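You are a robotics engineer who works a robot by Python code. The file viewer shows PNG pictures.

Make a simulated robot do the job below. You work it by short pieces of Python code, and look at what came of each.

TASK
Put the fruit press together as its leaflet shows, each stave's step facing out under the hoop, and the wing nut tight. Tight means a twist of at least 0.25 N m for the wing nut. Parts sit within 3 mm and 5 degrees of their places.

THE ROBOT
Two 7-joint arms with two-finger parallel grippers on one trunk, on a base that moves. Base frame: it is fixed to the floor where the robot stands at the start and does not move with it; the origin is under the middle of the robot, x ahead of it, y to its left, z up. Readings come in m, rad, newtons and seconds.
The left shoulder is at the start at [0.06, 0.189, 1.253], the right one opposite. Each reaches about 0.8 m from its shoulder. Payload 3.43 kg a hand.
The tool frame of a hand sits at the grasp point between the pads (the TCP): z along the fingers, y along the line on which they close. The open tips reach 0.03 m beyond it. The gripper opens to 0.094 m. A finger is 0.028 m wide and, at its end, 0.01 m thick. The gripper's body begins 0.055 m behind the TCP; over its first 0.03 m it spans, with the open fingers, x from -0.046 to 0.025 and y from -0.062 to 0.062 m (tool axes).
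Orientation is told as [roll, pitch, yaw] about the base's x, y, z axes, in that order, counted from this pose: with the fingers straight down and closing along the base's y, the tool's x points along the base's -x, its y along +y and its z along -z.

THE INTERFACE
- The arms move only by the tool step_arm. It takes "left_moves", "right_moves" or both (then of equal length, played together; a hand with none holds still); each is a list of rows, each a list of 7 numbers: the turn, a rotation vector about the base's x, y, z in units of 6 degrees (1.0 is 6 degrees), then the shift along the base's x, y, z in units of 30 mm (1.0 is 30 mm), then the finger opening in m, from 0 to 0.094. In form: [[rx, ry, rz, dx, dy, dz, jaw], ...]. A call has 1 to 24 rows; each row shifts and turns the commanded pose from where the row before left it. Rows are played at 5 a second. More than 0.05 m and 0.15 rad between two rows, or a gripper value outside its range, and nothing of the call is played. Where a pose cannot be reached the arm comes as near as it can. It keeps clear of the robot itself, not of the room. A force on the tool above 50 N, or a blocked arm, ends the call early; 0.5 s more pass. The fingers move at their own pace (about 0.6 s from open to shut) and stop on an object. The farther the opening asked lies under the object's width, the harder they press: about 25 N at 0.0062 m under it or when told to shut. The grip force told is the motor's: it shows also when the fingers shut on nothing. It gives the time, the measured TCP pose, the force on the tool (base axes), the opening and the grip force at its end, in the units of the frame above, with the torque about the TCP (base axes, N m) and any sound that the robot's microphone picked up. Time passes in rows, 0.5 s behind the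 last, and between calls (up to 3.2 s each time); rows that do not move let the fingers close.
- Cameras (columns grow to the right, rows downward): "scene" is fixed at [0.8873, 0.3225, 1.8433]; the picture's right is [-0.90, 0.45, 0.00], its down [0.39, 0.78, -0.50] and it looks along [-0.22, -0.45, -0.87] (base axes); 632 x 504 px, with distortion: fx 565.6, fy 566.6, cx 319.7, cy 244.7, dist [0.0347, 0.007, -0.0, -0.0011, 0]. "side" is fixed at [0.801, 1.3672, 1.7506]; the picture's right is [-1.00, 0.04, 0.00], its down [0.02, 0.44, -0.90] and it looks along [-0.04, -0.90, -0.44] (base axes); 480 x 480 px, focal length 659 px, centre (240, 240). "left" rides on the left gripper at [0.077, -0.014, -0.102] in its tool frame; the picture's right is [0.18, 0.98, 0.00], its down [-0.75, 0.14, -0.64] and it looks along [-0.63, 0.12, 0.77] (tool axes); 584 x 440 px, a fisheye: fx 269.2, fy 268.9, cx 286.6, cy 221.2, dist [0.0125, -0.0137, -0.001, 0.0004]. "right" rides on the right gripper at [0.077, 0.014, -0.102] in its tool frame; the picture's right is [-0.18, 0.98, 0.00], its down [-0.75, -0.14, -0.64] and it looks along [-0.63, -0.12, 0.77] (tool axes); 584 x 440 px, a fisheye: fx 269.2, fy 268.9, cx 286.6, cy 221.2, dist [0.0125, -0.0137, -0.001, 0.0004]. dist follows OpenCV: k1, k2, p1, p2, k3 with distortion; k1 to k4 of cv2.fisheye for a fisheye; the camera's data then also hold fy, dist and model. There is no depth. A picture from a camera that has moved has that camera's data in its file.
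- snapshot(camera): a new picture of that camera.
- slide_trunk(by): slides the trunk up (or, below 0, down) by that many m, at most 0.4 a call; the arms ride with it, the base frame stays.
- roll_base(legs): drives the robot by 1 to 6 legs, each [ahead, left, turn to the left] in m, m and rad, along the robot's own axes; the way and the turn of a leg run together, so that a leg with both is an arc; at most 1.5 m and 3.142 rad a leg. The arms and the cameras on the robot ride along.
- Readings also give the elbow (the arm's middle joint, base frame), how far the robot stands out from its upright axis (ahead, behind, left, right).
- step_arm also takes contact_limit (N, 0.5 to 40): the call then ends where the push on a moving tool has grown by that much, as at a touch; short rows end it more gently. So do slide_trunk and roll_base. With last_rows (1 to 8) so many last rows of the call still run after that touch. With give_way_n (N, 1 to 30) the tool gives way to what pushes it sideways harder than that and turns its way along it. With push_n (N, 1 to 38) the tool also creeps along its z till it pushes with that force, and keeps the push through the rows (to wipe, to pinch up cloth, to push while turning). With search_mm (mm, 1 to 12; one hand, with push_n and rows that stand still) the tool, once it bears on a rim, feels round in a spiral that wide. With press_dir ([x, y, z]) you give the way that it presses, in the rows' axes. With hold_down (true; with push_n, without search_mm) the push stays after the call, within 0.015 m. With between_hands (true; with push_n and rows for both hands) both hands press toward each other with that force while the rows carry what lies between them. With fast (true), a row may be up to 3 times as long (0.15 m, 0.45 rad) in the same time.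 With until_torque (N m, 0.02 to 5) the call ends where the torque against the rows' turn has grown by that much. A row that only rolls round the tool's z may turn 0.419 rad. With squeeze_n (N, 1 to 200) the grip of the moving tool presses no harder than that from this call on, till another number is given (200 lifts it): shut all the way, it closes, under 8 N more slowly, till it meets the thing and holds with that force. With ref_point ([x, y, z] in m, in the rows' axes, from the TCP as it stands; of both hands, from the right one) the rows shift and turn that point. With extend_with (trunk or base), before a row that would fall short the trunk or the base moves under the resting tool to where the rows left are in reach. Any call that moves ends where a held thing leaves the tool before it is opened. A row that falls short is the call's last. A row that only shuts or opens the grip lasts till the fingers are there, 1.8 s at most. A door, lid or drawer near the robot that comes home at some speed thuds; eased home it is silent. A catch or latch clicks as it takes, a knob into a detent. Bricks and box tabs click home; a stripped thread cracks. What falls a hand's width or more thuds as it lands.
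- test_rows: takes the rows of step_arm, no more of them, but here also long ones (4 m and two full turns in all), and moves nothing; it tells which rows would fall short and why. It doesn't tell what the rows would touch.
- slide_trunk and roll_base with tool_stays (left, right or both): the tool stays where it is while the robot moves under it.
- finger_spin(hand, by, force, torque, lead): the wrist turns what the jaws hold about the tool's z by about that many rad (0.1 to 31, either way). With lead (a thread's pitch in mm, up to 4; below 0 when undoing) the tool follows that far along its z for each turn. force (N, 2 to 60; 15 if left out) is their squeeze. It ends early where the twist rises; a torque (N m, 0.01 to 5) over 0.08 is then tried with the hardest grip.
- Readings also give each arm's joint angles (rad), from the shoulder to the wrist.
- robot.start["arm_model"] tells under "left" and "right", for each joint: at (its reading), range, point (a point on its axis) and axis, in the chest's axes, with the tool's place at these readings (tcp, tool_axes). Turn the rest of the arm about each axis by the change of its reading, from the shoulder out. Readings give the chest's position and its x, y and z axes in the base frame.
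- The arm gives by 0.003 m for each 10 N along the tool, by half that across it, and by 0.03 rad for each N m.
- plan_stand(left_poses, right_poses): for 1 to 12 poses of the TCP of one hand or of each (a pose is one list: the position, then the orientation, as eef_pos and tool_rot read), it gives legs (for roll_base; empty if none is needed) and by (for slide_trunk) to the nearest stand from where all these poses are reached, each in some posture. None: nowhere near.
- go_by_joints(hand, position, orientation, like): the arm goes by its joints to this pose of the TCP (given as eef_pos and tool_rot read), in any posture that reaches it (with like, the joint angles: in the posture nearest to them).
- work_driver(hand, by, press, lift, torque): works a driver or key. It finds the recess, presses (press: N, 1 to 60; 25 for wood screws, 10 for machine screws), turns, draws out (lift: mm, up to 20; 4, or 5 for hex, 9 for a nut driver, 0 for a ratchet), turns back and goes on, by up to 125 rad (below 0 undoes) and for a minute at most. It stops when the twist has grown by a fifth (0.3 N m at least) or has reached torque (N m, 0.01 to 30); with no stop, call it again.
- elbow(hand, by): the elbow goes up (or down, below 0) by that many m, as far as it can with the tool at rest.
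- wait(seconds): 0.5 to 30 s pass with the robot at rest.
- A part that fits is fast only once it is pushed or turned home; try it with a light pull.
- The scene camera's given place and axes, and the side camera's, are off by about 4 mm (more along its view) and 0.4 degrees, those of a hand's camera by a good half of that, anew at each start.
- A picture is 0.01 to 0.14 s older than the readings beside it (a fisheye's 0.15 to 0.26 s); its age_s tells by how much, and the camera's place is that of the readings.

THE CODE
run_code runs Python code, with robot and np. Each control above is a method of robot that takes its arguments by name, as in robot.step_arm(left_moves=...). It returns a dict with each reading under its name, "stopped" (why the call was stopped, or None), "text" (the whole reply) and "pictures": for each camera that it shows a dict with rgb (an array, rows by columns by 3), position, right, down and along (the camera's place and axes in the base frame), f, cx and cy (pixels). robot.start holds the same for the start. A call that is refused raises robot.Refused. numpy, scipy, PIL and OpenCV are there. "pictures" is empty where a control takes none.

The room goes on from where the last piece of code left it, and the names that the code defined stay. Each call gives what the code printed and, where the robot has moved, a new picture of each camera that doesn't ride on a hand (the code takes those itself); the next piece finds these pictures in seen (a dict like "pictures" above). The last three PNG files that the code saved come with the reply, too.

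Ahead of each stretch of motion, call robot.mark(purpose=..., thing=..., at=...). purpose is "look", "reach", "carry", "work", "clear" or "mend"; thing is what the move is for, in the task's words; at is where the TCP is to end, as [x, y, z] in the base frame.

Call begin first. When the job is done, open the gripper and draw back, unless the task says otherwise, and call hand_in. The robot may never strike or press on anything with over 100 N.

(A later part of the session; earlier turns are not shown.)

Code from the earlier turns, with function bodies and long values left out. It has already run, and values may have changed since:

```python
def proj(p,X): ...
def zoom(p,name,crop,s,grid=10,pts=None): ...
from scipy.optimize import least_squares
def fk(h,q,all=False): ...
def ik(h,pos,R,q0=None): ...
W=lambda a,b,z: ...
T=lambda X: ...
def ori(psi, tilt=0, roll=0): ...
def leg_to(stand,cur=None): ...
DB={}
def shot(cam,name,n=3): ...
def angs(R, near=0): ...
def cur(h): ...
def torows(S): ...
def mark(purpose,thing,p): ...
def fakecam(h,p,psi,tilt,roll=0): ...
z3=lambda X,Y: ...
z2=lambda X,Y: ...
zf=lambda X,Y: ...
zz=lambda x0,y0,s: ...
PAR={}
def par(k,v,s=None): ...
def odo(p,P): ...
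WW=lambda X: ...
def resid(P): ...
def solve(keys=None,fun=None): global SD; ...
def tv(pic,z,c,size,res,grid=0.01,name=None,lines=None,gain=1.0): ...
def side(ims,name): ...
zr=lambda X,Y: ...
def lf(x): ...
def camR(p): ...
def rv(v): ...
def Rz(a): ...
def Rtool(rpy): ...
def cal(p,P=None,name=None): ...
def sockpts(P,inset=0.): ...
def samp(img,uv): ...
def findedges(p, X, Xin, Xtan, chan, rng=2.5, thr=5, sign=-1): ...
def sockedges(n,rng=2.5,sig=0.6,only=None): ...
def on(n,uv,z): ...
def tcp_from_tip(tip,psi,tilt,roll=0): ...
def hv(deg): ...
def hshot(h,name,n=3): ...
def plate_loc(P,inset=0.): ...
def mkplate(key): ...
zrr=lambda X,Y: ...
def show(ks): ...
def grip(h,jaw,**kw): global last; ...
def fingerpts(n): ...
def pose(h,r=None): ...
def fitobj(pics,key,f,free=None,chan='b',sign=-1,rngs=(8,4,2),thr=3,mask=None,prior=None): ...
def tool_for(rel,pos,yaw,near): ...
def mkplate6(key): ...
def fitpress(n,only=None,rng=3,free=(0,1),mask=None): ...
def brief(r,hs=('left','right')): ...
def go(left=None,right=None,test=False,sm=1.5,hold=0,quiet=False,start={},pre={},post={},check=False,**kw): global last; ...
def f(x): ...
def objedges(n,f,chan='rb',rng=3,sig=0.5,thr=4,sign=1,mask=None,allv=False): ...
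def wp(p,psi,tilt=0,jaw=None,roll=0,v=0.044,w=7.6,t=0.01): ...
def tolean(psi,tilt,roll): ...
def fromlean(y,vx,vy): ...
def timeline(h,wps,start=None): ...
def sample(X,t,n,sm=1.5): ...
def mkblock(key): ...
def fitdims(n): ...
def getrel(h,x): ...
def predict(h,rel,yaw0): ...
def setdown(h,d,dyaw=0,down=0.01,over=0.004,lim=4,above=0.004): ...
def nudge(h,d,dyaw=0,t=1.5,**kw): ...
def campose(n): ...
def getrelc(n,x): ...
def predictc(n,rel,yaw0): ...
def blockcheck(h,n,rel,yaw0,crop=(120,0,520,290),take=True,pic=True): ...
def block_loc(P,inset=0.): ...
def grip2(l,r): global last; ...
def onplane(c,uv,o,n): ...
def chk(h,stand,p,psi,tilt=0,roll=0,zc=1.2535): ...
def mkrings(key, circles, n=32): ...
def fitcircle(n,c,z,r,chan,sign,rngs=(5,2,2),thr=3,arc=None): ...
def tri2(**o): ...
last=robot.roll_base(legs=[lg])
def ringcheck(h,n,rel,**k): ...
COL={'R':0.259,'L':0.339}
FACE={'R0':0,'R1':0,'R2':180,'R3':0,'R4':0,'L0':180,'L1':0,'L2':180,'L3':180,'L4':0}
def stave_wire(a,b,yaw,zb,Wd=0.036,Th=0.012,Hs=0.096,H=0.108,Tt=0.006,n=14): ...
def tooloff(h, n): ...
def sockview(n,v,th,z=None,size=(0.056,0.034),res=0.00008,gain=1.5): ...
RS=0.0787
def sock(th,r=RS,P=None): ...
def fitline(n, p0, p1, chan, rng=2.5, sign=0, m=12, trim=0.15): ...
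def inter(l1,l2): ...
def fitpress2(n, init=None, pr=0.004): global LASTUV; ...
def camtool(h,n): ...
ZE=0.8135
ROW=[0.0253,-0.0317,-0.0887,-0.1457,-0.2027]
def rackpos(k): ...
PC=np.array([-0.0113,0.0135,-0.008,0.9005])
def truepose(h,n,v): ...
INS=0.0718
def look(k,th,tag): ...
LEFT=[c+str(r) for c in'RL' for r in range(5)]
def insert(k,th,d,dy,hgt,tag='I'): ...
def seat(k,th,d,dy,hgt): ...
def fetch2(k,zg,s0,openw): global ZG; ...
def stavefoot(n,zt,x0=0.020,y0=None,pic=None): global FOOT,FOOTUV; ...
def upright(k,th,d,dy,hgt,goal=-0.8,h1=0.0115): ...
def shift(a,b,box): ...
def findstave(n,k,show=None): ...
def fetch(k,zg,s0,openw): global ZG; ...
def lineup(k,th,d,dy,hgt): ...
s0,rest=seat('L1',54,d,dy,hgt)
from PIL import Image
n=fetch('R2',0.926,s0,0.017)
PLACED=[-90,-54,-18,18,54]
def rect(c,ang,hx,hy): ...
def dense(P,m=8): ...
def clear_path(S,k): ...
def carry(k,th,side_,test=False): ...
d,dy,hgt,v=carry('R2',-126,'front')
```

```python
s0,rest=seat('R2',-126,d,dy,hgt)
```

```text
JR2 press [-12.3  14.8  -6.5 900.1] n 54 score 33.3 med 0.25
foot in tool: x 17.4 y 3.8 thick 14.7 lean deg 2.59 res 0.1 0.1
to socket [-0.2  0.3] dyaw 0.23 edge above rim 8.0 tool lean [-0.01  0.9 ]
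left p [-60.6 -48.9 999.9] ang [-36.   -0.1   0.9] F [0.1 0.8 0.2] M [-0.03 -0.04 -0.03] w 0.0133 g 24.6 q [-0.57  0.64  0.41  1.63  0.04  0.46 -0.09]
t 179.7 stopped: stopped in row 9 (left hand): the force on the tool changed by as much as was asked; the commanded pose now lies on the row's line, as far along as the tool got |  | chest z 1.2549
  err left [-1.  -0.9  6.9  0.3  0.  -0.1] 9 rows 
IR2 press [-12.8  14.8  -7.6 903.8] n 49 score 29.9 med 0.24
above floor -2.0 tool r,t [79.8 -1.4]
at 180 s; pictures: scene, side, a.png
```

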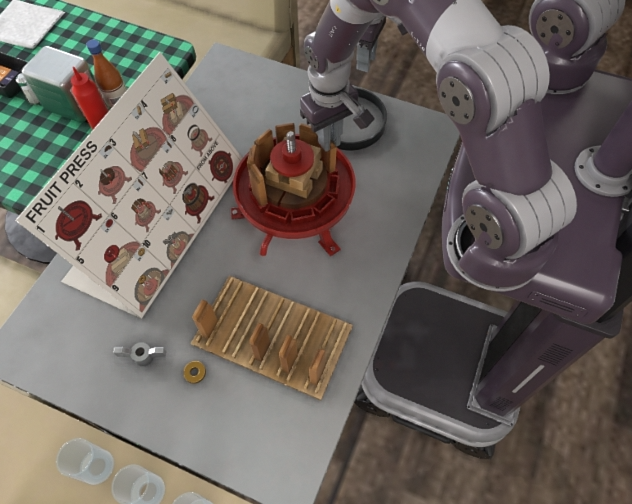

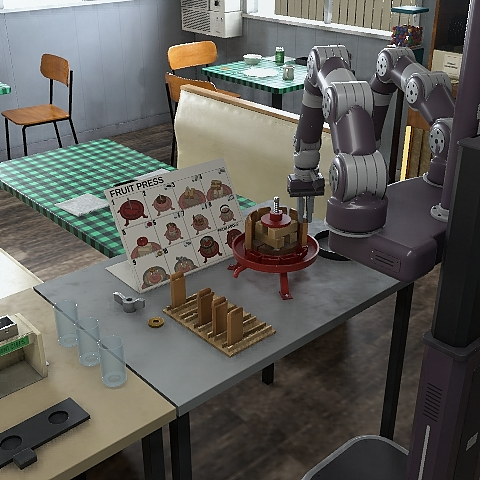

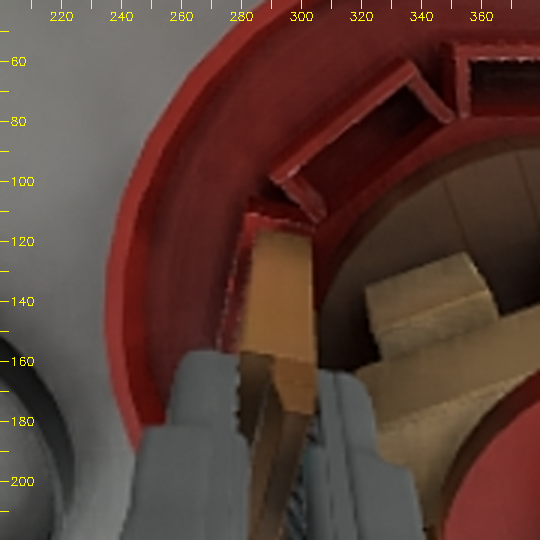

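```python
PLACED.append(-126)
def fetch(k,zg,s0,openw):
    global ZG
    g=rackpos(k)+[0,0,zg]; p0=s0[:3]
    w=[wp(p0+[0,0,0.038],s0[3],s0[4],roll=s0[5],t=1.6)]
    d=g[:2]-p0[:2]; s=np.clip((PC[:2]-p0[:2])@d/(d@d),0,1); assert np.linalg.norm(p0[:2]+s*d-PC[:2])>0.055
    m=p0[:2]+d*0.15; m2=p0[:2]+d*0.5; w+=[wp((*m,1.048),s0[3]+(-90-s0[3])*0.15,0),wp((*m2,1.04),s0[3]+(-90-s0[3])*0.55,0,0.034)]
    m3=g[:2]-d/np.linalg.norm(d)*0.02
    w+=[wp((*m3,1.005),-90.4+(s0[3]+90)*0.05,0,0.034),wp((*g[:2],0.985),-90.4,0,v=0.03),wp((*g[:2],0.964),-90.4,0,v=0.02)]
    mark('reach','stave',g)
    go(w,None,check=True,start={'left':s0},pre={'left':openw},sm=1.2)
    assert last['stopped'] is None
    n='P'+k; hshot('left',n); X,q=findstave(n,k,'b.png'); assert q>0.55
    p,R=camtool('left',n); c=cur('left'); dd=X-p; dd[2]=0; dz=zg-(p[2]+c[2])/2; print('correct by',np.round(dd[:2]*1000,1)); assert np.linalg.norm(dd)<0.009
    go([wp(c[:3]+dd+[0,0,-0.012],-90.4,0,v=0.02),wp(c[:3]+dd+[0,0,dz],-90.4,0,v=0.02)],None,post={'left':0.0},sm=0.9)
    n='G'+k; hshot('left',n); p,R=camtool('left',n); ZG=0.3*zg+0.35*p[2]+0.35*cur('left')[2]
    print('grip z',round(ZG,4))
    assert last['stopped'] is None and 0.012<last['left_gripper_width']<0.0138
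    return n
print(s0)
n=fetch('L3',0.923,s0,0.017)
zoom(DB[n],'a.png',(200,40,380,260),3,10)
```

```text
[ -0.0598  -0.0499   0.9968 -35.995   -0.1146   0.8594   0.    ]
left p [-146.8  341.5  968.8] ang [-90.5   0.1   0.2] F [-0.2 -0.4 -0.1] M [-0.01  0.01 -0.01] w 0.0338 g 0.0 q [ 0.59  0.48  0.61  1.91 -0.02  0.14 -2.15]
t 183.6 stopped: None |  | chest z 1.2566
  err left [-1.6  1.3  4.8 -0.1  0.1  0.2] 14 rows 
L3 found at [-143.7  342.7] offset [1.5 2.5] quality 0.78
correct by [3.9 2.2]
left p [-142.2  343.3  920.2] ang [-90.4   0.    0.3] F [-0.5 -0.3 -0.4] M [-0.03  0.04  0.02] w 0.013 g 25.1 q [ 0.58  0.64  0.65  1.79 -0.04  0.06 -2.12]
t 185.3 stopped: None |  | chest z 1.2566
  err left [ 0.7 -0.4 -3.  -0.   0.   0.3] 4 rows 
grip z 0.9209
at 185 s; pictures: scene, side, b.png, a.png
```

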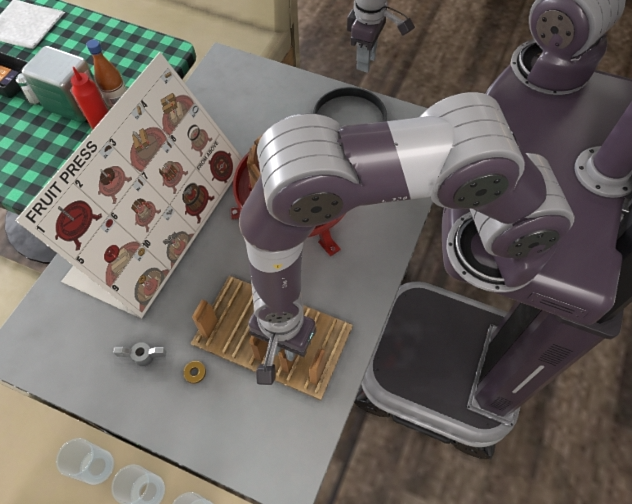

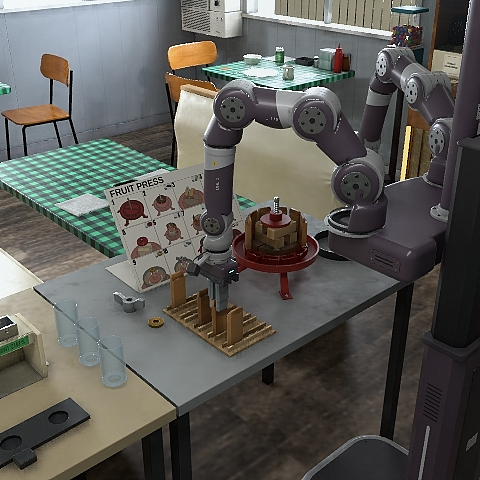

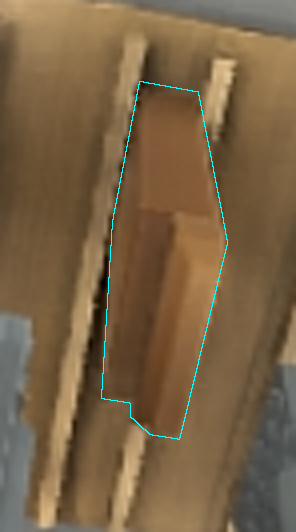

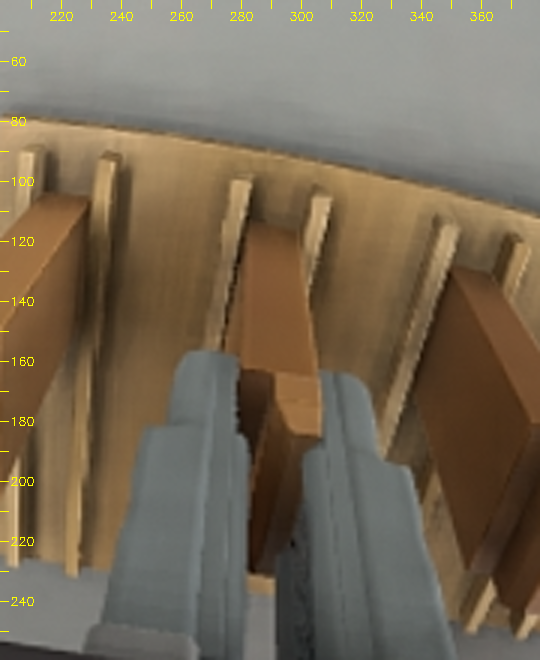

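```python
def carry(k,th,side_=None,test=False):
    c=cur('left'); zh=ZG+INS+0.0153+0.013; ps=((th-FACE[k]+180)%360-180)-90+np.degrees(PC[2])
    if ps>60: ps-=360
    zt_=zh+0.012; w=[wp(c[:3]+[0,0,0.028],c[3],0,v=0.025)]
    w.append(wp((c[0]+(-0.01 if k=='L0' else 0.003),0.262,max(zt_,ZG+0.114)),c[3]+(ps-c[3])*0.08,0))
    thu=th%360
    lead=-8 if thu>150 else 0
    w+=[wp(sock(th+lead,0.103 if lead else 0.115)+[0,0,zt_],ps+lead*0.5,0),wp(sock(th,RS+0.001)+[0,0,zt_-0.002],ps,0,v=0.025),wp(sock(th,RS+0.001)+[0,0,zh],ps,0,v=0.012)]
    SS=go(w,None,test=True,sm=1.2); r=clear_path(SS['left'],k)
    if test: return
    assert r[0]>0.071 and r[1]>0.005 and r[2]>0.01
    mark('carry','stave',sock(th)+[0,0,ZG+INS])
    go(w,None,check=True,sm=1.2); LEFT.remove(k)
    assert last['stopped'] is None
    return look(k,th,'H')
d,dy,hgt,v=carry('L3',-162)
```

```text
13 rows: every row is in reach
min r 72.7 to placed 8.5 to rack staves 38.7 foot z over tray 0.9136
left p [ -88.2  -11.9 1021.1] ang [-72.8   0.3  -0.3] F [ 0.1  0.3 -0.8] M [ 0.01  0.02 -0.02] w 0.013 g 25.8 q [-0.54  0.47  0.48  1.79 -0.02  0.4  -0.72]
t 188.8 stopped: None |  | chest z 1.2558
  err left [-0.9 -1.4  0.1 -0.3  0.3 -0.3] 13 rows 
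HL3 press [-10.4  15.1  -8.1 901.3] n 44 score 27.9 med 0.26
foot in tool: x 17.4 y 1.0 thick 13.8 lean deg 0.47 res 0.1 0.15
to socket [-0.3  4. ] dyaw 0.4 edge above rim 11.9 tool lean [ 0.19 -0.32]
at 189 s; pictures: scene, side, a.png
```

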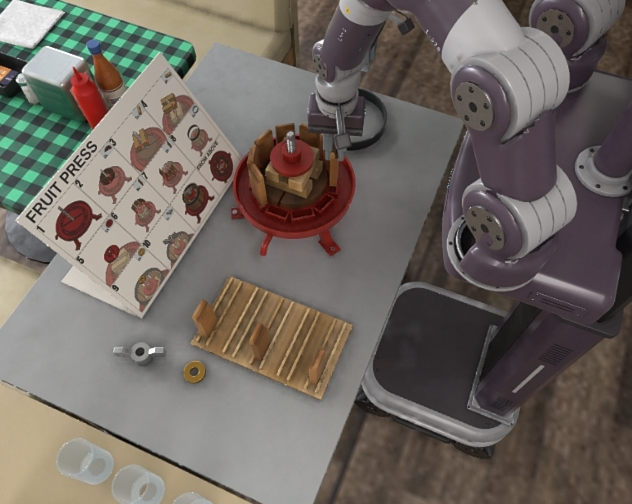

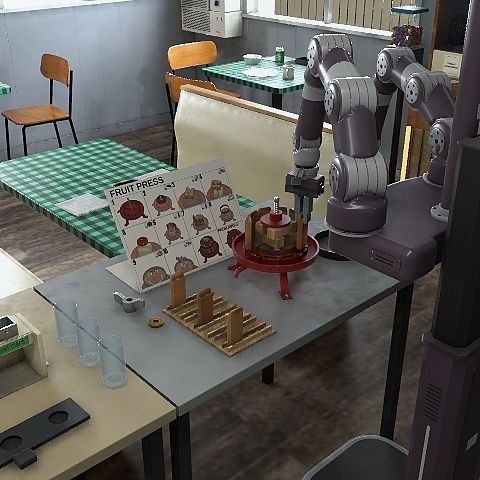

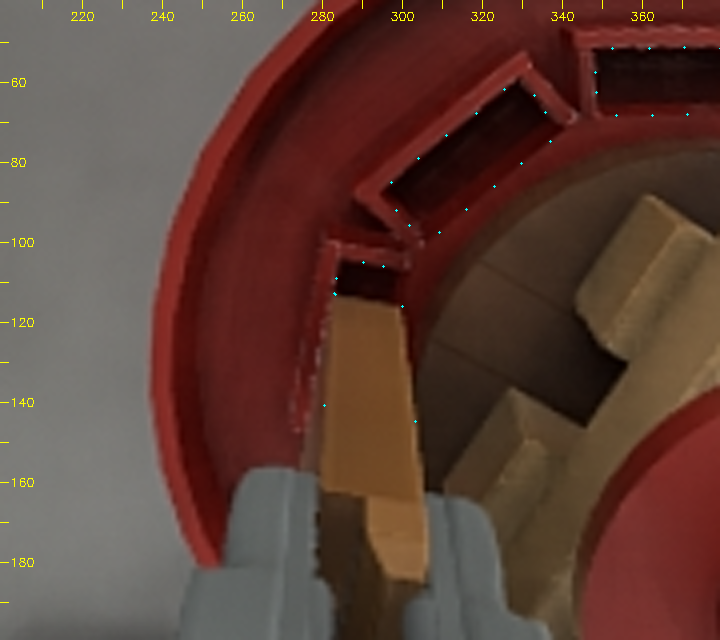

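```python
s0,rest=seat('L3',-162,d,dy,hgt)
```

```text
JL3 press [-10.7  13.6  -7.5 901.8] n 45 score 34.1 med 0.18
foot in tool: x 17.3 y 1.2 thick 14.5 lean deg 0.65 res 0.1 0.1
to socket [-0.3 -1.7] dyaw -0.17 edge above rim 6.3 tool lean [ 0.35 -0.29]
left p [-87.8  -8.2 992.2] ang [-72.3   0.5  -0.4] F [0.6 0.8 0.7] M [ 0.05 -0.08 -0.01] w 0.013 g 25.1 q [-0.53  0.53  0.51  1.76 -0.03  0.33 -0.7 ]
t 192.1 stopped: stopped in row 9 (left hand): the force on the tool changed by as much as was asked; the commanded pose now lies on the row's line, as far along as the tool got |  | chest z 1.2557
  err left [ 0.3  0.5  4.1  0.2  0.1 -0.1] 9 rows 
IL3 press [-11.5  15.   -7.4 901.5] n 41 score 23.8 med 0.24
above floor -2.5 tool r,t [80.4 -0.9]
at 192 s; pictures: scene, side, a.png
```

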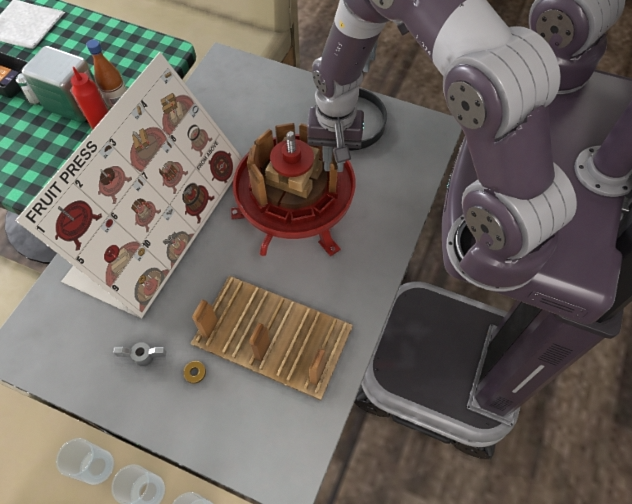

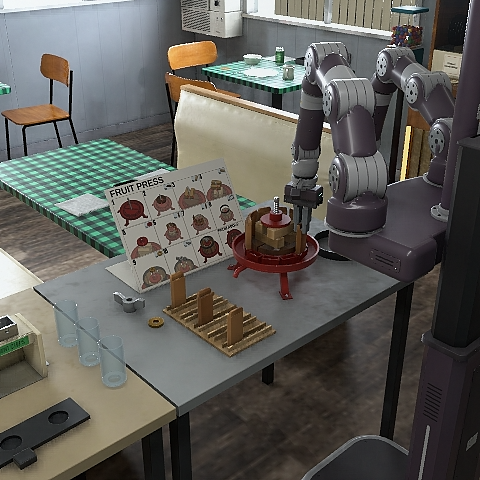

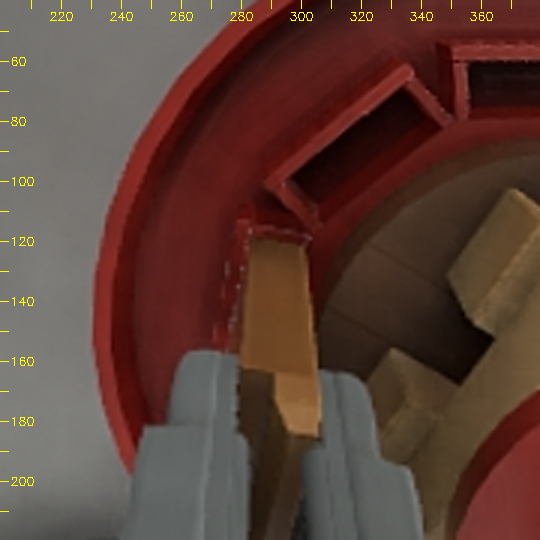

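```python
PLACED.append(-162)
n=fetch('L2',0.923,s0,0.026)
d,dy,hgt,v=carry('L2',162)
print(PAR)
```

```text
left p [-88.1 342.  966.4] ang [-90.2  -0.6   0.2] F [ 0.1  0.  -0.2] M [0.01 0.01 0.04] w 0.034 g 0.1 q [ 0.5   0.58  0.56  1.72  0.02  0.29 -2.1 ]
t 196.2 stopped: None |  | chest z 1.2553
  err left [ 0.1  2.2  2.4  0.2 -0.6  0.2] 13 rows 
L2 found at [-86.4 340.8] offset [1.8 1. ] quality 0.81
correct by [ 1.4 -0.5]
left p [-85.5 343.4 923.9] ang [-90.7   0.2   0.1] F [0.1 0.  1.6] M [0.   0.05 0.01] w 0.0132 g 25.2 q [ 0.5   0.7   0.59  1.64 -0.01  0.21 -2.07]
t 197.9 stopped: None |  | chest z 1.2553
  err left [ 1.2  1.9  0.8 -0.3  0.2  0.1] 4 rows 
grip z 0.9235
12 rows: every row is in reach
min r 72.7 to placed 8.5 to rack staves 95.3 foot z over tray 0.9136
left p [ -85.7   37.7 1022.7] ang [-108.2    0.    -0.2] F [-0.1  0.8 -0.1] M [-0.01  0.02 -0.01] w 0.0132 g 24.9 q [-0.41  0.39  0.54  1.84  0.    0.36 -1.48]
t 201.4 stopped: None |  | chest z 1.2542
  err left [ 1.2 -1.  -0.9  0.2  0.  -0.2] 12 rows 
HL2 press [-11.2  16.7  -8.1 901.2] n 30 score 20.4 med 0.15
foot in tool: x 17.8 y -0.0 thick 15.0 lean deg -0.23 res 0.05 0.2
to socket [1.4 5.7] dyaw -0.28 edge above rim 10.9 tool lean [-0.03 -0.15]
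{'scene': array([-0.0022,  0.0053,  0.0037, -0.0111,  0.0021,  0.0054]), 'side': array([ 0.0017, -0.0012,  0.0004, -0.0052, -0.0006, -0.0009]), 'left': array([ 0.0002, -0.0011, -0.0076, -0.0004,  0.0044, -0.0057]), 'right': array([-0.002 ,  0.0033,  0.002 , -0.0036,  0.0051, -0.005 ]), 'fw': array([0.014]), 'fg': array([0.0017]), 'ftip': array([0.0301]), 'sA': array([ 0.0256,  0.0403, -0.0654]), 'sB': array([ 0.0254,  0.0222, -0.0653]), 'sF': array([ 0.0076,  0.0638, -0.0508]), 'odo1': array([-0.002 ,  0.0004, -0.0018]), 'nL0': array([-0.0002,  0.0002,  0.0002, -0.0002,  0.0001, -0.0002]), 'nR0': array([-0.0002,  0.0002,  0.    , -0.0009, -0.0002,  0.0004]), 'nL1': array([ 0.    , -0.0001,  0.    , -0.0003, -0.    , -0.0001]), 'nR1': array([-0.0003,  0.    , -0.0002,  0.0005, -0.0003, -0.001 ]), 'pbolt': array([-0.1257,  0.0812,  0.8099]), 'prib1': array([-0.0105,  0.0796,  0.9036]), 'prib2': array([-0.011 , -0.0507,  0.9042]), 'psptop': array([-0.0101,  0.0128,  1.0439]), 'pwasher': array([0.013 , 0.4201, 0.8101]), 'pred': array([ 0.2915, -0.2849,  0.8321]), 'php1': array([-0.2375,  0.1259,  0.8157]), 'php2': array([-0.2488, -0.0102,  0.816 ]), 'pb3a': array([-0.1307,  0.5105,  0.8305]), 'pb3b': array([-0.1522,  0.4939,  0.8303]), 'pb3c': array([-0.099 ,  0.4228,  0.8316]), 'pb3d': array([-0.0772,  0.4388,  0.8297]), 'pb2a': array([-0.152 , -0.2556,  0.8306]), 'pb2b': array([-0.156 , -0.2283,  0.8304]), 'pb1a': array([-0.1662, -0.1203,  0.8292]), 'pb1b': array([-0.1855, -0.1393,  0.8285]), 'pb1c': array([-0.2491, -0.0772,  0.8292]), 'pb1d': array([-0.2297, -0.0581,  0.8283]), 'pF1': array([ 0.1024, -0.1901,  0.8179]), 'prk3': array([-0.223 ,  0.2227,  0.8081]), 'pnut': array([0.1149, 0.4311, 0.8343]), 'prk2': array([-0.2221,  0.3757,  0.8075]), 'press': array([-0.0111,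  0.0142, -0.0072,  0.8997]), 'sock': array([0.0716, 0.0859, 0.0191]), 'nL2': array([-0.    , -0.    , -0.0001,  0.0002, -0.0002, -0.    ]), 'nR2': array([ 0.0001, -0.0002, -0.0003,  0.0004,  0.0001,  0.0004]), 'pF2': array([ 0.1096, -0.3248,  0.8181]), 'pF3': array([ 0.1052, -0.2485,  0.815 ]), 'pbolt2': array([-0.0132, -0.1186,  0.8095]), 'plate': array([0.0683, 0.0024, 0.0095]), 'Fp': array([ 0.1028, -0.2579,  0.059 ,  0.8173]), 'Np': array([-0.2461,  0.058 , -0.0859,  0.8156]), 'nL3': array([ 0.0002, -0.0001, -0.0002,  0.0003,  0.0003,  0.0001]), 'nR3': array([-0.    ,  0.0001,  0.0001, -0.    ,  0.0001, -0.0002]), 'Fh': array([ 0.1007, -0.2566,  0.0729,  0.8168]), 'nR5': array([ 0.0004, -0.    ,  0.0004, -0.0002,  0.0005,  0.0002]), 'F6': array([-0.0252,  0.0144,  3.1354,  0.9257,  0.0961,  0.0065]), 'blk': array([0.0895, 0.028 ]), 'Nh': array([-0.2466,  0.0589, -0.0753,  0.8166]), 'Fs': array([-0.0121,  0.0107, -0.0126,  0.9148]), 'B': array([ 0.0145,  0.0169, -1.5699,  0.9707]), 'C': array([ 0.2862, -0.2863,  0.    ,  0.811 ,  0.    ,  0.    ])}
at 201 s; pictures: scene, side, b.png, a.png
```

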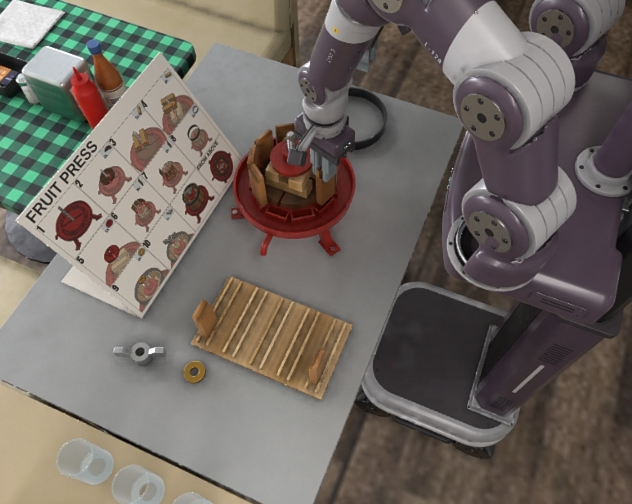

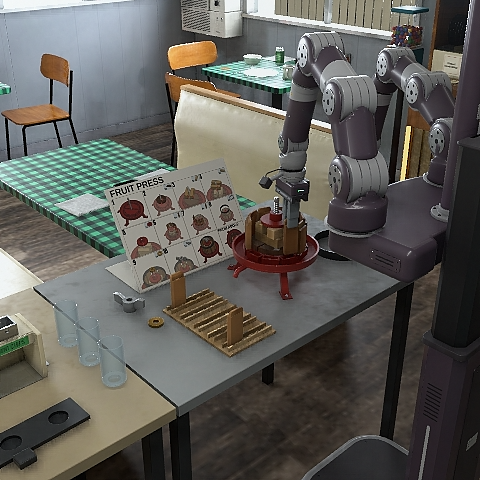

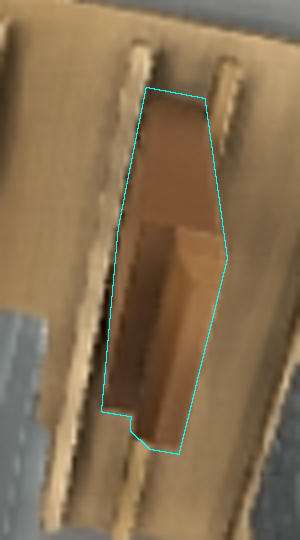

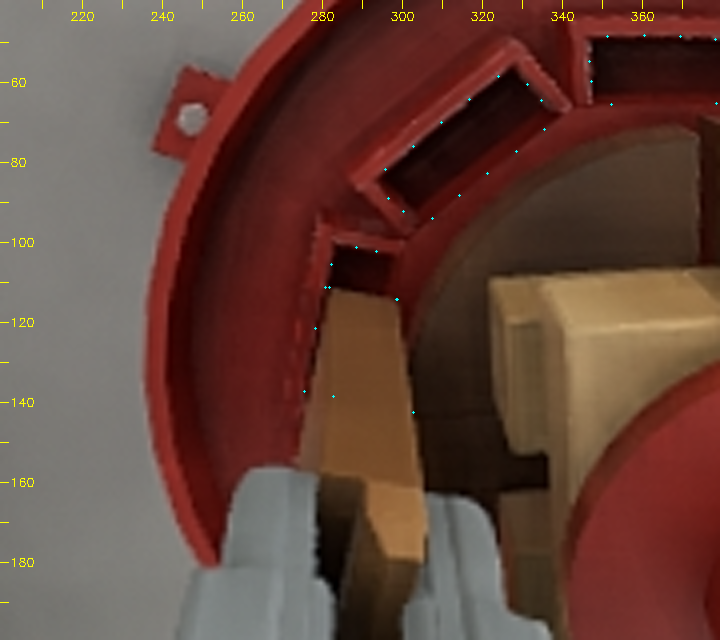

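```python
s0,rest=seat('L2',162,d,dy,hgt)
Image.fromarray(DB['IL2']['rgb']).resize((1168,880),Image.LANCZOS).save('b.png')
```

```text
JL2 press [-10.7  13.7  -9.6 899.8] n 28 score 19.2 med 0.16
foot in tool: x 17.8 y 0.0 thick 14.0 lean deg -0.27 res 0.09 0.2
to socket [0.4 0.3] dyaw 0.07 edge above rim 7.2 tool lean [-0.02 -0.1 ]
left p [-86.5  43.7 996.6] ang [-108.6   -0.2   -0.2] F [-0.1 -0.3  0.5] M [-0.09 -0.07  0.04] w 0.0131 g 25.3 q [-0.39  0.45  0.58  1.82  0.    0.29 -1.51]
t 204.7 stopped: stopped in row 9 (left hand): the force on the tool changed by as much as was asked; the commanded pose now lies on the row's line, as far along as the tool got |  | chest z 1.2541
  err left [-1.4  2.   5.9 -0.1 -0.1 -0.1] 9 rows 
IL2 press [ -9.7  14.7  -7.1 902.3] n 26 score 20.9 med 0.12
above floor -1.2 tool r,t [80.1 -1.7]
at 205 s; pictures: scene, side, a.png, b.png
```

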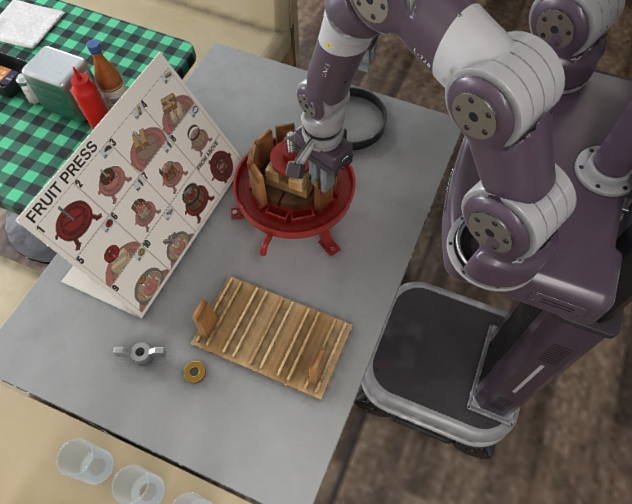

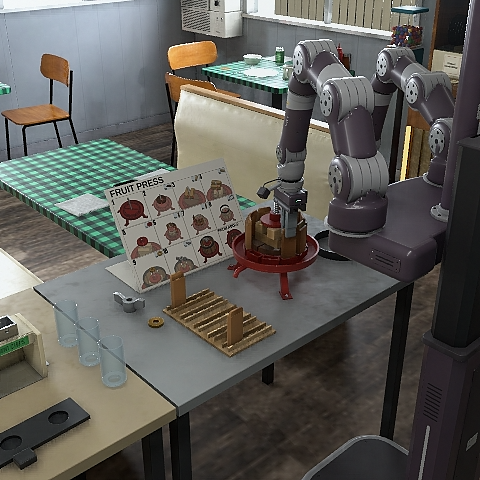

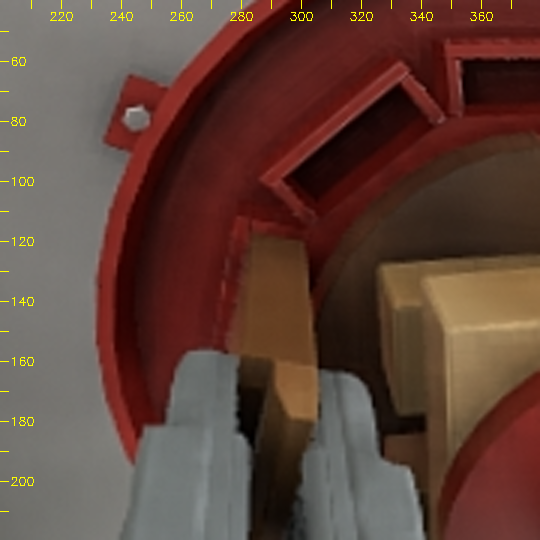

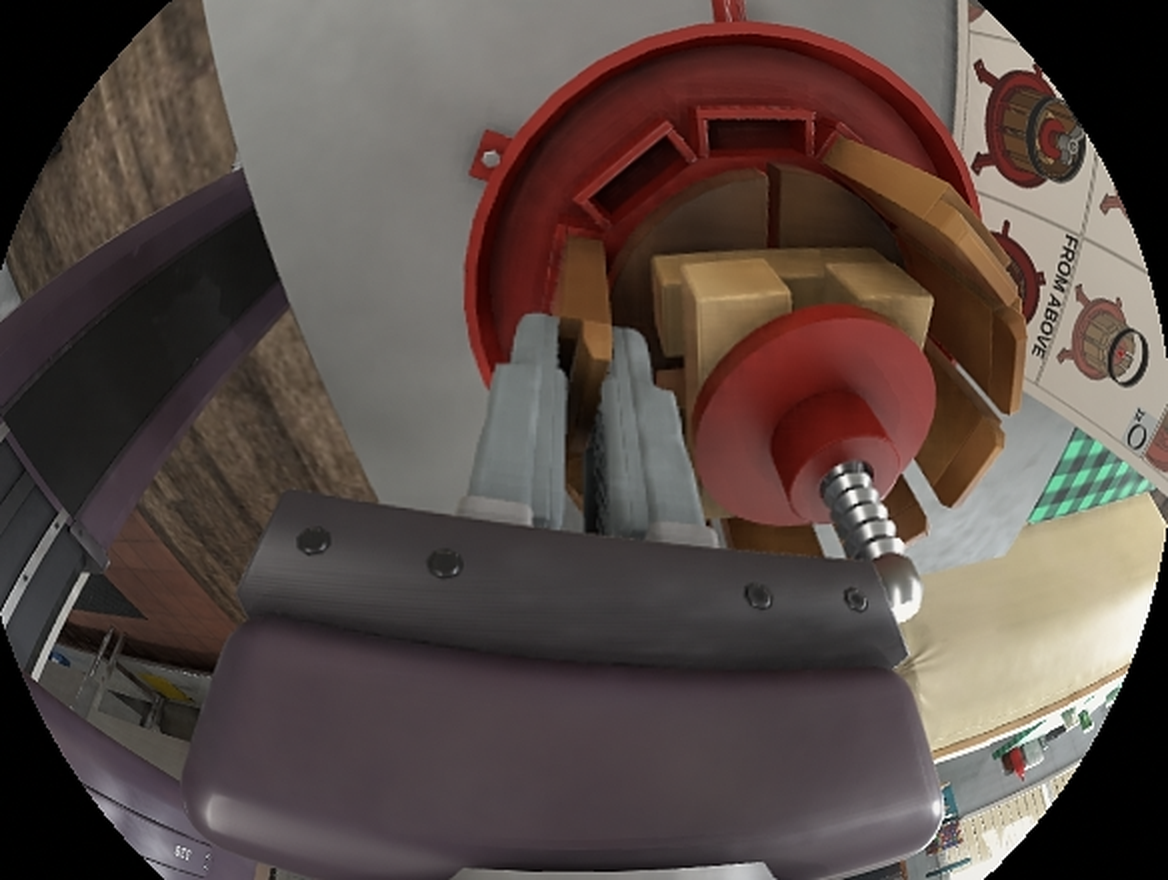

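```python
PLACED.append(162)
import io, contextlib
def quiet(f,*a,**k):
    with contextlib.redirect_stdout(io.StringIO()): return f(*a,**k)
def trayedges(n,v,R,dz,rg=3):
    PAR['C']=np.array([v[0],v[1],0,v[3]+dz,0,0]); f=mkrings('C',[(R,0,1)],96)
    _,_,idx,uv,nr,_=objedges(n,f,'rg',rg,.5,6,1,allv=True); rgb=DB[n]['rgb'].astype(float)
    c=cal(n); u0=proj(c,WW(f(PAR,-0.004)))[idx].round().astype(int); u1=proj(c,WW(f(PAR,0.0018)))[idx].round().astype(int)
    ok=(u0[:,0]>2)&(u0[:,0]<580)&(u0[:,1]>1)&(u0[:,1]<436)&(u1[:,1]>1)&(u1[:,1]<436)&(u1[:,0]>2)&(u1[:,0]<580); idx,uv,nr,u0,u1=[q[ok] for q in(idx,uv,nr,u0,u1)]
    o=rgb[u0[:,1],u0[:,0]]; i=rgb[u1[:,1],u1[:,0]]
    ok=(np.abs(o[:,0]-o[:,2])<16)&(o.mean(1)>55)&(i[:,0]>1.7*i[:,1])
    return idx[ok],uv[ok],nr[ok]
ring=lambda v,R,dz,idx:np.c_[v[0]+R*np.cos(idx*np.pi/48),v[1]+R*np.sin(idx*np.pi/48),np.full(len(idx),v[3]+dz)]
names=[n for n in DB if len(n)==3 and n[0] in'HJI' and n[1] in 'RL']; print(names)
VV={n:quiet(fitpress2,n) for n in names}
x=np.array([0.127,0.0])
for rg in(6,3,2):
    E={n:trayedges(n,VV[n],*x,rg) for n in names}
    r=least_squares(lambda x:np.concatenate([((proj(cal(n),WW(ring(VV[n],*x,E[n][0])))-E[n][1])*E[n][2]).sum(1) for n in names]),x,loss='cauchy',f_scale=.4,x_scale=1e-3); x=r.x
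    print(x,len(r.fun),np.median(np.abs(r.fun)))
TRAY=x
def fitpress3(n,init=None,pr=0.003):
    c=cal(n); P=dict(PAR); old=PAR['press'].copy(); init=PC if init is None else init; v=init.copy()
    for rg in(7,3):
        ti,tu,tn=trayedges(n,v,*TRAY,rg)
        v=least_squares(lambda x:np.r_[((proj(c,WW(ring(x,*TRAY,ti)))-tu)*tn).sum(1),(x[2]-init[2])/pr*0.3,(x[3]-init[3])/0.002*0.3],v,loss='cauchy',f_scale=0.6,x_scale=1e-3).x
    v0=v.copy()
    for rg in(2.5,2,1.2):
        PAR['press']=v; _,f,idx,uv,nr,s=sockedges(n,rg,0.8); ti,tu,tn=trayedges(n,v,*TRAY,2)
        def res(x):
            P['press']=x; return np.r_[((proj(c,WW(sockpts(P)[idx]))-uv)*nr).sum(1) if len(idx) else [],0.7*((proj(c,WW(ring(x,*TRAY,ti)))-tu)*tn).sum(1),(x[2]-init[2])/pr*0.3,(x[3]-init[3])/0.002*0.3]
        r=least_squares(res,v,loss='cauchy',f_scale=0.4,x_scale=1e-3); v=r.x
    PAR['press']=old; global LASTUV; LASTUV=np.r_[uv,tu]
    print(n,'press',np.round(v*1000,1),'n',len(idx),len(ti),'med',round(np.median(np.abs(r.fun)),2),'tray only',np.round((v0-v)*1000,1)); return v
for n in names: v=fitpress3(n); print('     diff',np.round((v-VV[n])*1000,1))
```

```text
['HR1', 'IR1', 'JR1', 'HR3', 'JR3', 'IR3', 'HR4', 'IR4', 'HL1', 'JL1', 'IL1', 'HR2', 'JR2', 'IR2', 'HL3', 'JL3', 'IL3', 'HL2', 'JL2', 'IL2']
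[ 0.1295 -0.0013] 16 0.7186207226049401
[ 0.1296 -0.0002] 23 0.3681176203246137
[ 0.1296 -0.0001] 20 0.7667206232972028
HR1 press [ -8.5  14.5  -7.5 901.3] n 43 1 med 0.14 tray only [-2.8 -1.  -0.5 -0.8]
     diff [ 0.   0.  -0.2  0.1]
IR1 press [ -8.6  14.1  -8.  901.2] n 32 0 med 0.15 tray only [-2.7 -0.6  0.  -0.7]
     diff [ 0.  -0.  -0.2  0.1]
JR1 press [ -8.6  14.1  -8.  901.2] n 32 0 med 0.14 tray only [-2.7 -0.6  0.  -0.7]
     diff [ 0.   0.  -0.1 -0. ]
HR3 press [ -8.2  15.   -7.1 900.3] n 42 3 med 0.16 tray only [-3.1 -1.5 -0.9  0.2]
     diff [-0.  -0.  -0.1 -0.1]
JR3 press [ -7.9  14.4  -6.9 899.9] n 38 3 med 0.15 tray only [ 0.1 -0.1 -1.1  0.6]
     diff [ 0.  -0.   0.3  0.1]
IR3 press [-14.   19.7 -22.9 899.7] n 12 13 med 0.31 tray only [ 0.2  1.3 14.9  0.3]
     diff [ -4.5   4.7 -14.2  -1.1]
HR4 press [-10.3  15.4  -9.1 900.5] n 60 0 med 0.21 tray only [-1.  -1.9  1.1 -0. ]
     diff [-0. -0. -0. -0.]
IR4 press [-10.6  15.   -8.3 900.6] n 54 2 med 0.3 tray only [-1.1 -2.   0.3 -0.1]
     diff [-0.   0.   0.3 -0. ]
HL1 press [-11.7  17.2  -8.2 899.6] n 52 0 med 0.2 tray only [ 0.4 -3.7  0.2  0.9]
     diff [ 0. -0. -0. -0.]
JL1 press [-10.4  14.9  -8.2 901.2] n 55 0 med 0.24 tray only [-0.9 -1.4  0.2 -0.7]
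     diff [ 0.   0.   0.1 -0. ]
IL1 press [-10.9  14.8  -8.5 901.2] n 55 1 med 0.26 tray only [ 1.8 -0.7  0.5 -0.7]
     diff [0.  0.1 0.2 0.1]
HR2 press [137.3  47.9  -8.  900.5] n 0 0 med 0.0 tray only [-2.6  4.1 -0.  -0. ]
     diff [149.6  33.8  -0.7  -0.3]
JR2 press [-12.3  14.8  -6.7 900.2] n 54 3 med 0.27 tray only [ 1.9  1.2 -1.3  0.5]
     diff [ 0.  -0.  -0.3  0. ]
IR2 press [-12.7  15.   -6.4 903.1] n 50 0 med 0.3 tray only [ 2.2  0.3 -1.6 -2.6]
     diff [ 0.1  0.2  1.2 -0.6]
HL3 press [-10.4  15.1  -8.  901.3] n 44 1 med 0.26 tray only [-0.9 -1.6  0.  -0.8]
     diff [ 0.   0.   0.  -0.1]
JL3 press [-10.7  13.6  -7.4 901.8] n 45 0 med 0.19 tray only [-0.6 -0.1 -0.6 -1.3]
     diff [-0.   0.   0.1  0. ]
IL3 press [-11.5  15.   -7.4 901.5] n 41 0 med 0.3 tray only [ 0.2 -1.5 -0.6 -1. ]
     diff [-0.  0. -0.  0.]
HL2 press [-11.2  16.7  -7.7 901.1] n 30 0 med 0.13 tray only [-0.1 -3.2 -0.3 -0.6]
     diff [ 0.   0.   0.4 -0. ]
JL2 press [-18.    9.3  -6.7 903.3] n 12 14 med 0.13 tray only [-2.1 -1.3 -1.3 -2.8]
     diff [-7.3 -4.4  2.9  3.5]
IL2 press [  1.6  33.4 -20.  898. ] n 9 2 med 0.22 tray only [-0.6 -0.7 12.   2.5]
     diff [ 11.3  18.8 -13.   -4.3]
at 205 s; pictures: none, as the robot has not moved
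```

```python
n='JL2'; v=VV[n]
uv=proj(cal(n),WW(ring(v,0.1296,0,np.arange(96))))
zoom(DB[n],'a.png',(220,0,500,200),4,20,pts=uv)
rgb=DB[n]['rgb']; print(rgb[100,228:250])
```

```text
[[124 123 118]
 [125 122 118]
 [125 122 118]
 [124 121 118]
 [124 121 118]
 [123 120 116]
 [122 119 115]
 [121 119 116]
 [121 119 115]
 [121 119 115]
 [126 119 115]
 [138 119 114]
 [126  81  75]
 [116  44  38]
 [128  40  33]
 [136  42  35]
 [137  43  36]
 [135  47  40]
 [103  26  20]
 [ 70   7   3]
 [ 56   4   1]
 [ 53   6   4]]
at 205 s; pictures: a.png
```

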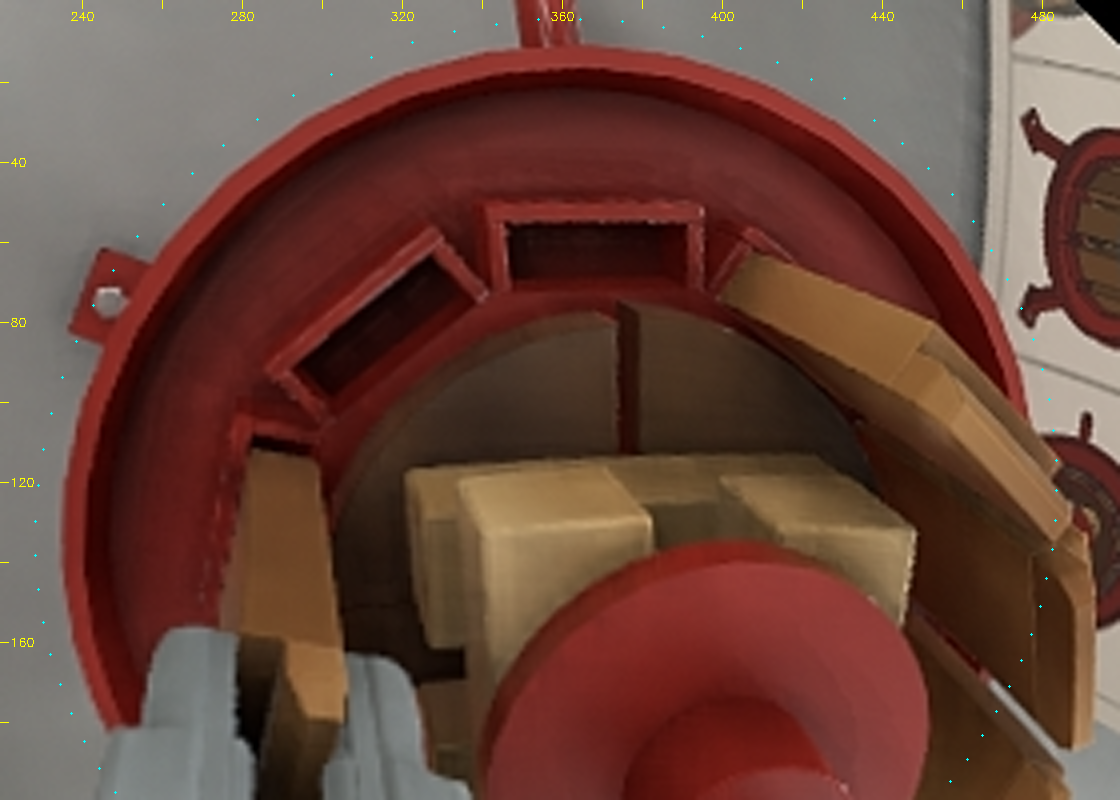

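```python
def trayedges(n,v,R,dz,rg=3):
    PAR['C']=np.array([v[0],v[1],0,v[3]+dz,0,0]); f=mkrings('C',[(R,0,1)],96)
    _,_,idx,uv,nr,_=objedges(n,f,'g',rg,.5,12,-1,allv=True); rgb=DB[n]['rgb'].astype(float)
    u0=(uv-nr*4).round().astype(int); u1=(uv+nr*2.5).round().astype(int)
    ok=(u0[:,0]>2)&(u0[:,0]<580)&(u0[:,1]>0)&(u0[:,1]<436)&(u1[:,1]>1)&(u1[:,1]<436)&(u1[:,0]>2)&(u1[:,0]<580); idx,uv,nr,u0,u1=[q[ok] for q in(idx,uv,nr,u0,u1)]
    o=rgb[u0[:,1],u0[:,0]]; i=rgb[u1[:,1],u1[:,0]]
    ok=(np.abs(o[:,0]-o[:,2])<22)&(o.mean(1)>55)&(i[:,0]>2.0*i[:,1])&(np.abs(i[:,1]-i[:,2])<14)
    return idx[ok],uv[ok],nr[ok]
x=np.array([0.1225,0.0])
for rg in(6,3,2):
    E={n:trayedges(n,VV[n],*x,rg) for n in names}
    r=least_squares(lambda x:np.concatenate([((proj(cal(n),WW(ring(VV[n],*x,E[n][0])))-E[n][1])*E[n][2]).sum(1) for n in names]),x,loss='cauchy',f_scale=.4,x_scale=1e-3); x=r.x
    print(x,len(r.fun),np.median(np.abs(r.fun)))
TRAY=x
for n in names: v=fitpress3(n); print('     diff',np.round((v-VV[n])*1000,1))
```

```text
[ 0.124  -0.0022] 579 0.1964026172375518
[ 0.124  -0.0022] 776 0.19915545465967283
[ 0.124  -0.0022] 790 0.19931813460821166
HR1 press [ -8.6  14.5  -7.6 901.2] n 43 40 med 0.12 tray only [-0.2 -0.1 -0.4 -0.1]
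     diff [-0.1  0.  -0.3 -0. ]
IR1 press [ -8.6  14.1  -7.7 901.1] n 32 35 med 0.13 tray only [-0.1 -0.2 -0.3 -0.1]
     diff [ 0.  -0.1  0.1 -0. ]
JR1 press [ -8.6  14.   -7.8 901.1] n 31 35 med 0.12 tray only [-0.1 -0.2 -0.2 -0.1]
     diff [ 0.  -0.1  0.2 -0.1]
HR3 press [ -8.3  15.   -7.3 900. ] n 43 40 med 0.13 tray only [-0.1 -0.1 -0.7 -0.1]
     diff [-0.1  0.  -0.2 -0.3]
JR3 press [ -7.9  14.4  -6.6 899.6] n 38 39 med 0.12 tray only [ 0.  -0.2 -1.4 -0. ]
     diff [ 0.  -0.1  0.6 -0.2]
IR3 press [ -9.4  14.9  -7.7 900.7] n 39 32 med 0.12 tray only [ 0.1 -0.2 -0.3  0. ]
     diff [ 0.1 -0.1  1.  -0.1]
HR4 press [-10.3  15.4  -9.3 900.8] n 59 38 med 0.13 tray only [ 0.2 -0.2  1.3  0.3]
     diff [ 0.  -0.  -0.1  0.2]
IR4 press [-10.5  15.1  -7.9 900.9] n 54 36 med 0.14 tray only [ 0.1 -0.1 -0.1  0.2]
     diff [0.1 0.1 0.8 0.3]
HL1 press [-11.7  17.2  -8.3 899.9] n 52 36 med 0.15 tray only [-0.   0.   0.3  0.1]
     diff [ 0.   0.  -0.2  0.2]
JL1 press [-10.4  15.   -7.9 901.3] n 54 34 med 0.13 tray only [-0.1  0.1 -0.1 -0.1]
     diff [0.  0.1 0.4 0.1]
IL1 press [-10.9  14.8  -8.7 901.3] n 56 33 med 0.19 tray only [-0.1  0.1  0.7  0. ]
     diff [0.  0.1 0.  0.2]
HR2 press [-12.4  14.1  -7.3 900.9] n 58 50 med 0.11 tray only [-0.1  0.  -0.7  0.1]
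     diff [-0.1 -0.  -0.   0.1]
JR2 press [-12.6  14.5  -7.5 901.2] n 54 49 med 0.14 tray only [-0.1  0.  -0.5  0.2]
     diff [-0.3 -0.3 -1.   1.1]
IR2 press [-12.6  15.2  -5.2 902.8] n 50 50 med 0.15 tray only [-0.1  0.1 -2.8 -0.3]
     diff [ 0.2  0.4  2.4 -1. ]
HL3 press [-10.5  15.1  -7.5 901.8] n 45 45 med 0.15 tray only [-0.   0.  -0.5  0. ]
     diff [-0.1  0.   0.5  0.4]
JL3 press [-10.4  13.7  -5.8 901.3] n 44 44 med 0.14 tray only [ 0.1  0.1 -2.2 -0.1]
     diff [ 0.2  0.1  1.7 -0.5]
IL3 press [-11.4  15.   -6.6 901.4] n 41 43 med 0.14 tray only [ 0.   0.  -1.4  0. ]
     diff [ 0.1  0.1  0.8 -0.1]
HL2 press [-11.   16.8  -6.6 901. ] n 30 38 med 0.13 tray only [ 0.1  0.  -1.4 -0.1]
     diff [ 0.2  0.1  1.5 -0.2]
JL2 press [-10.7  13.6  -9.6 899.6] n 28 36 med 0.1 tray only [-0.  -0.   1.6  0. ]
     diff [ 0.1 -0.   0.1 -0.2]
IL2 press [ -9.5  14.6  -5.4 901.7] n 26 36 med 0.13 tray only [ 0.1  0.  -2.6 -0.2]
     diff [ 0.2 -0.1  1.6 -0.6]
at 205 s; pictures: none, as the robot has not moved
```

```python
fitpress2_old=fitpress2; fitpress2=fitpress3
n=fetch('L0',0.926,s0,0.026)
d,dy,hgt,v=carry('L0',126)
```

```text
left p [ 29.5 342.1 965.2] ang [-90.3   0.    0.1] F [-0.1  0.5  0.4] M [-0.01 -0.02 -0.01] w 0.034 g 0.1 q [ 0.38  0.85  0.39  1.32  0.    0.58 -1.96]
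t 208.5 stopped: None |  | chest z 1.2547
  err left [3.7 3.1 1.2 0.1 0.  0.1] 12 rows 
L0 found at [ 24.5 339.5] offset [-1.2  0.5] quality 0.64
correct by [-3.5 -0.6]
left p [ 23.3 341.2 929.5] ang [-90.5   0.   -0.2] F [1.7 0.6 1.1] M [-0.01 -0.23 -0.03] w 0.0069 g 25.1 q [ 0.38  0.92  0.42  1.3   0.    0.5  -1.96]
t 210.1 stopped: None |  | chest z 1.2547
  err left [-2.7 -0.2  3.6 -0.1  0.  -0.2] 3 rows 
grip z 0.9281
Traceback (most recent call last):
  File "code109", line 2, in <module>
    n=fetch('L0',0.926,s0,0.026)
  File "code101", line 19, in fetch
    assert last['stopped'] is None and 0.012<last['left_gripper_width']<0.0138
           ^^^^^^^^^^^^^^^^^^^^^^^^^^^^^^^^^^^^^^^^^^^^^^^^^^^^^^^^^^^^^^^^^^^
AssertionError
at 210 s; pictures: scene, side, b.png
```

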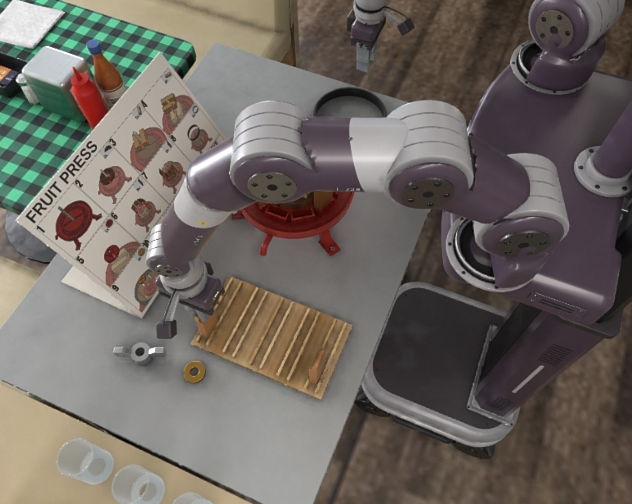

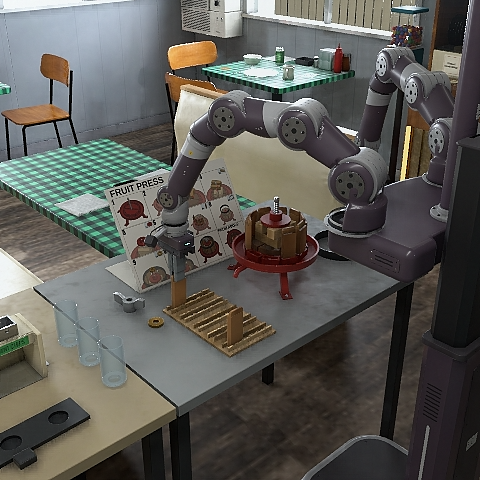

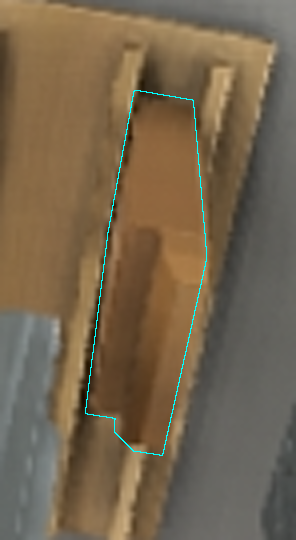

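```python
zoom(DB['GL0'],'a.png',(220,70,360,260),5,10)
shot('scene','S_a'); shot('side','D_a')
zoom(DB['D_a'],'b.png',(140,240,240,340),8,10)
print(camtool('left','GL0')[0],cur('left'))
```

```text
[0.0231 0.3395 0.9286] [  0.0233   0.3412   0.9295 -90.5406   0.      -0.2292   0.    ]
at 210 s; pictures: a.png, b.png
```

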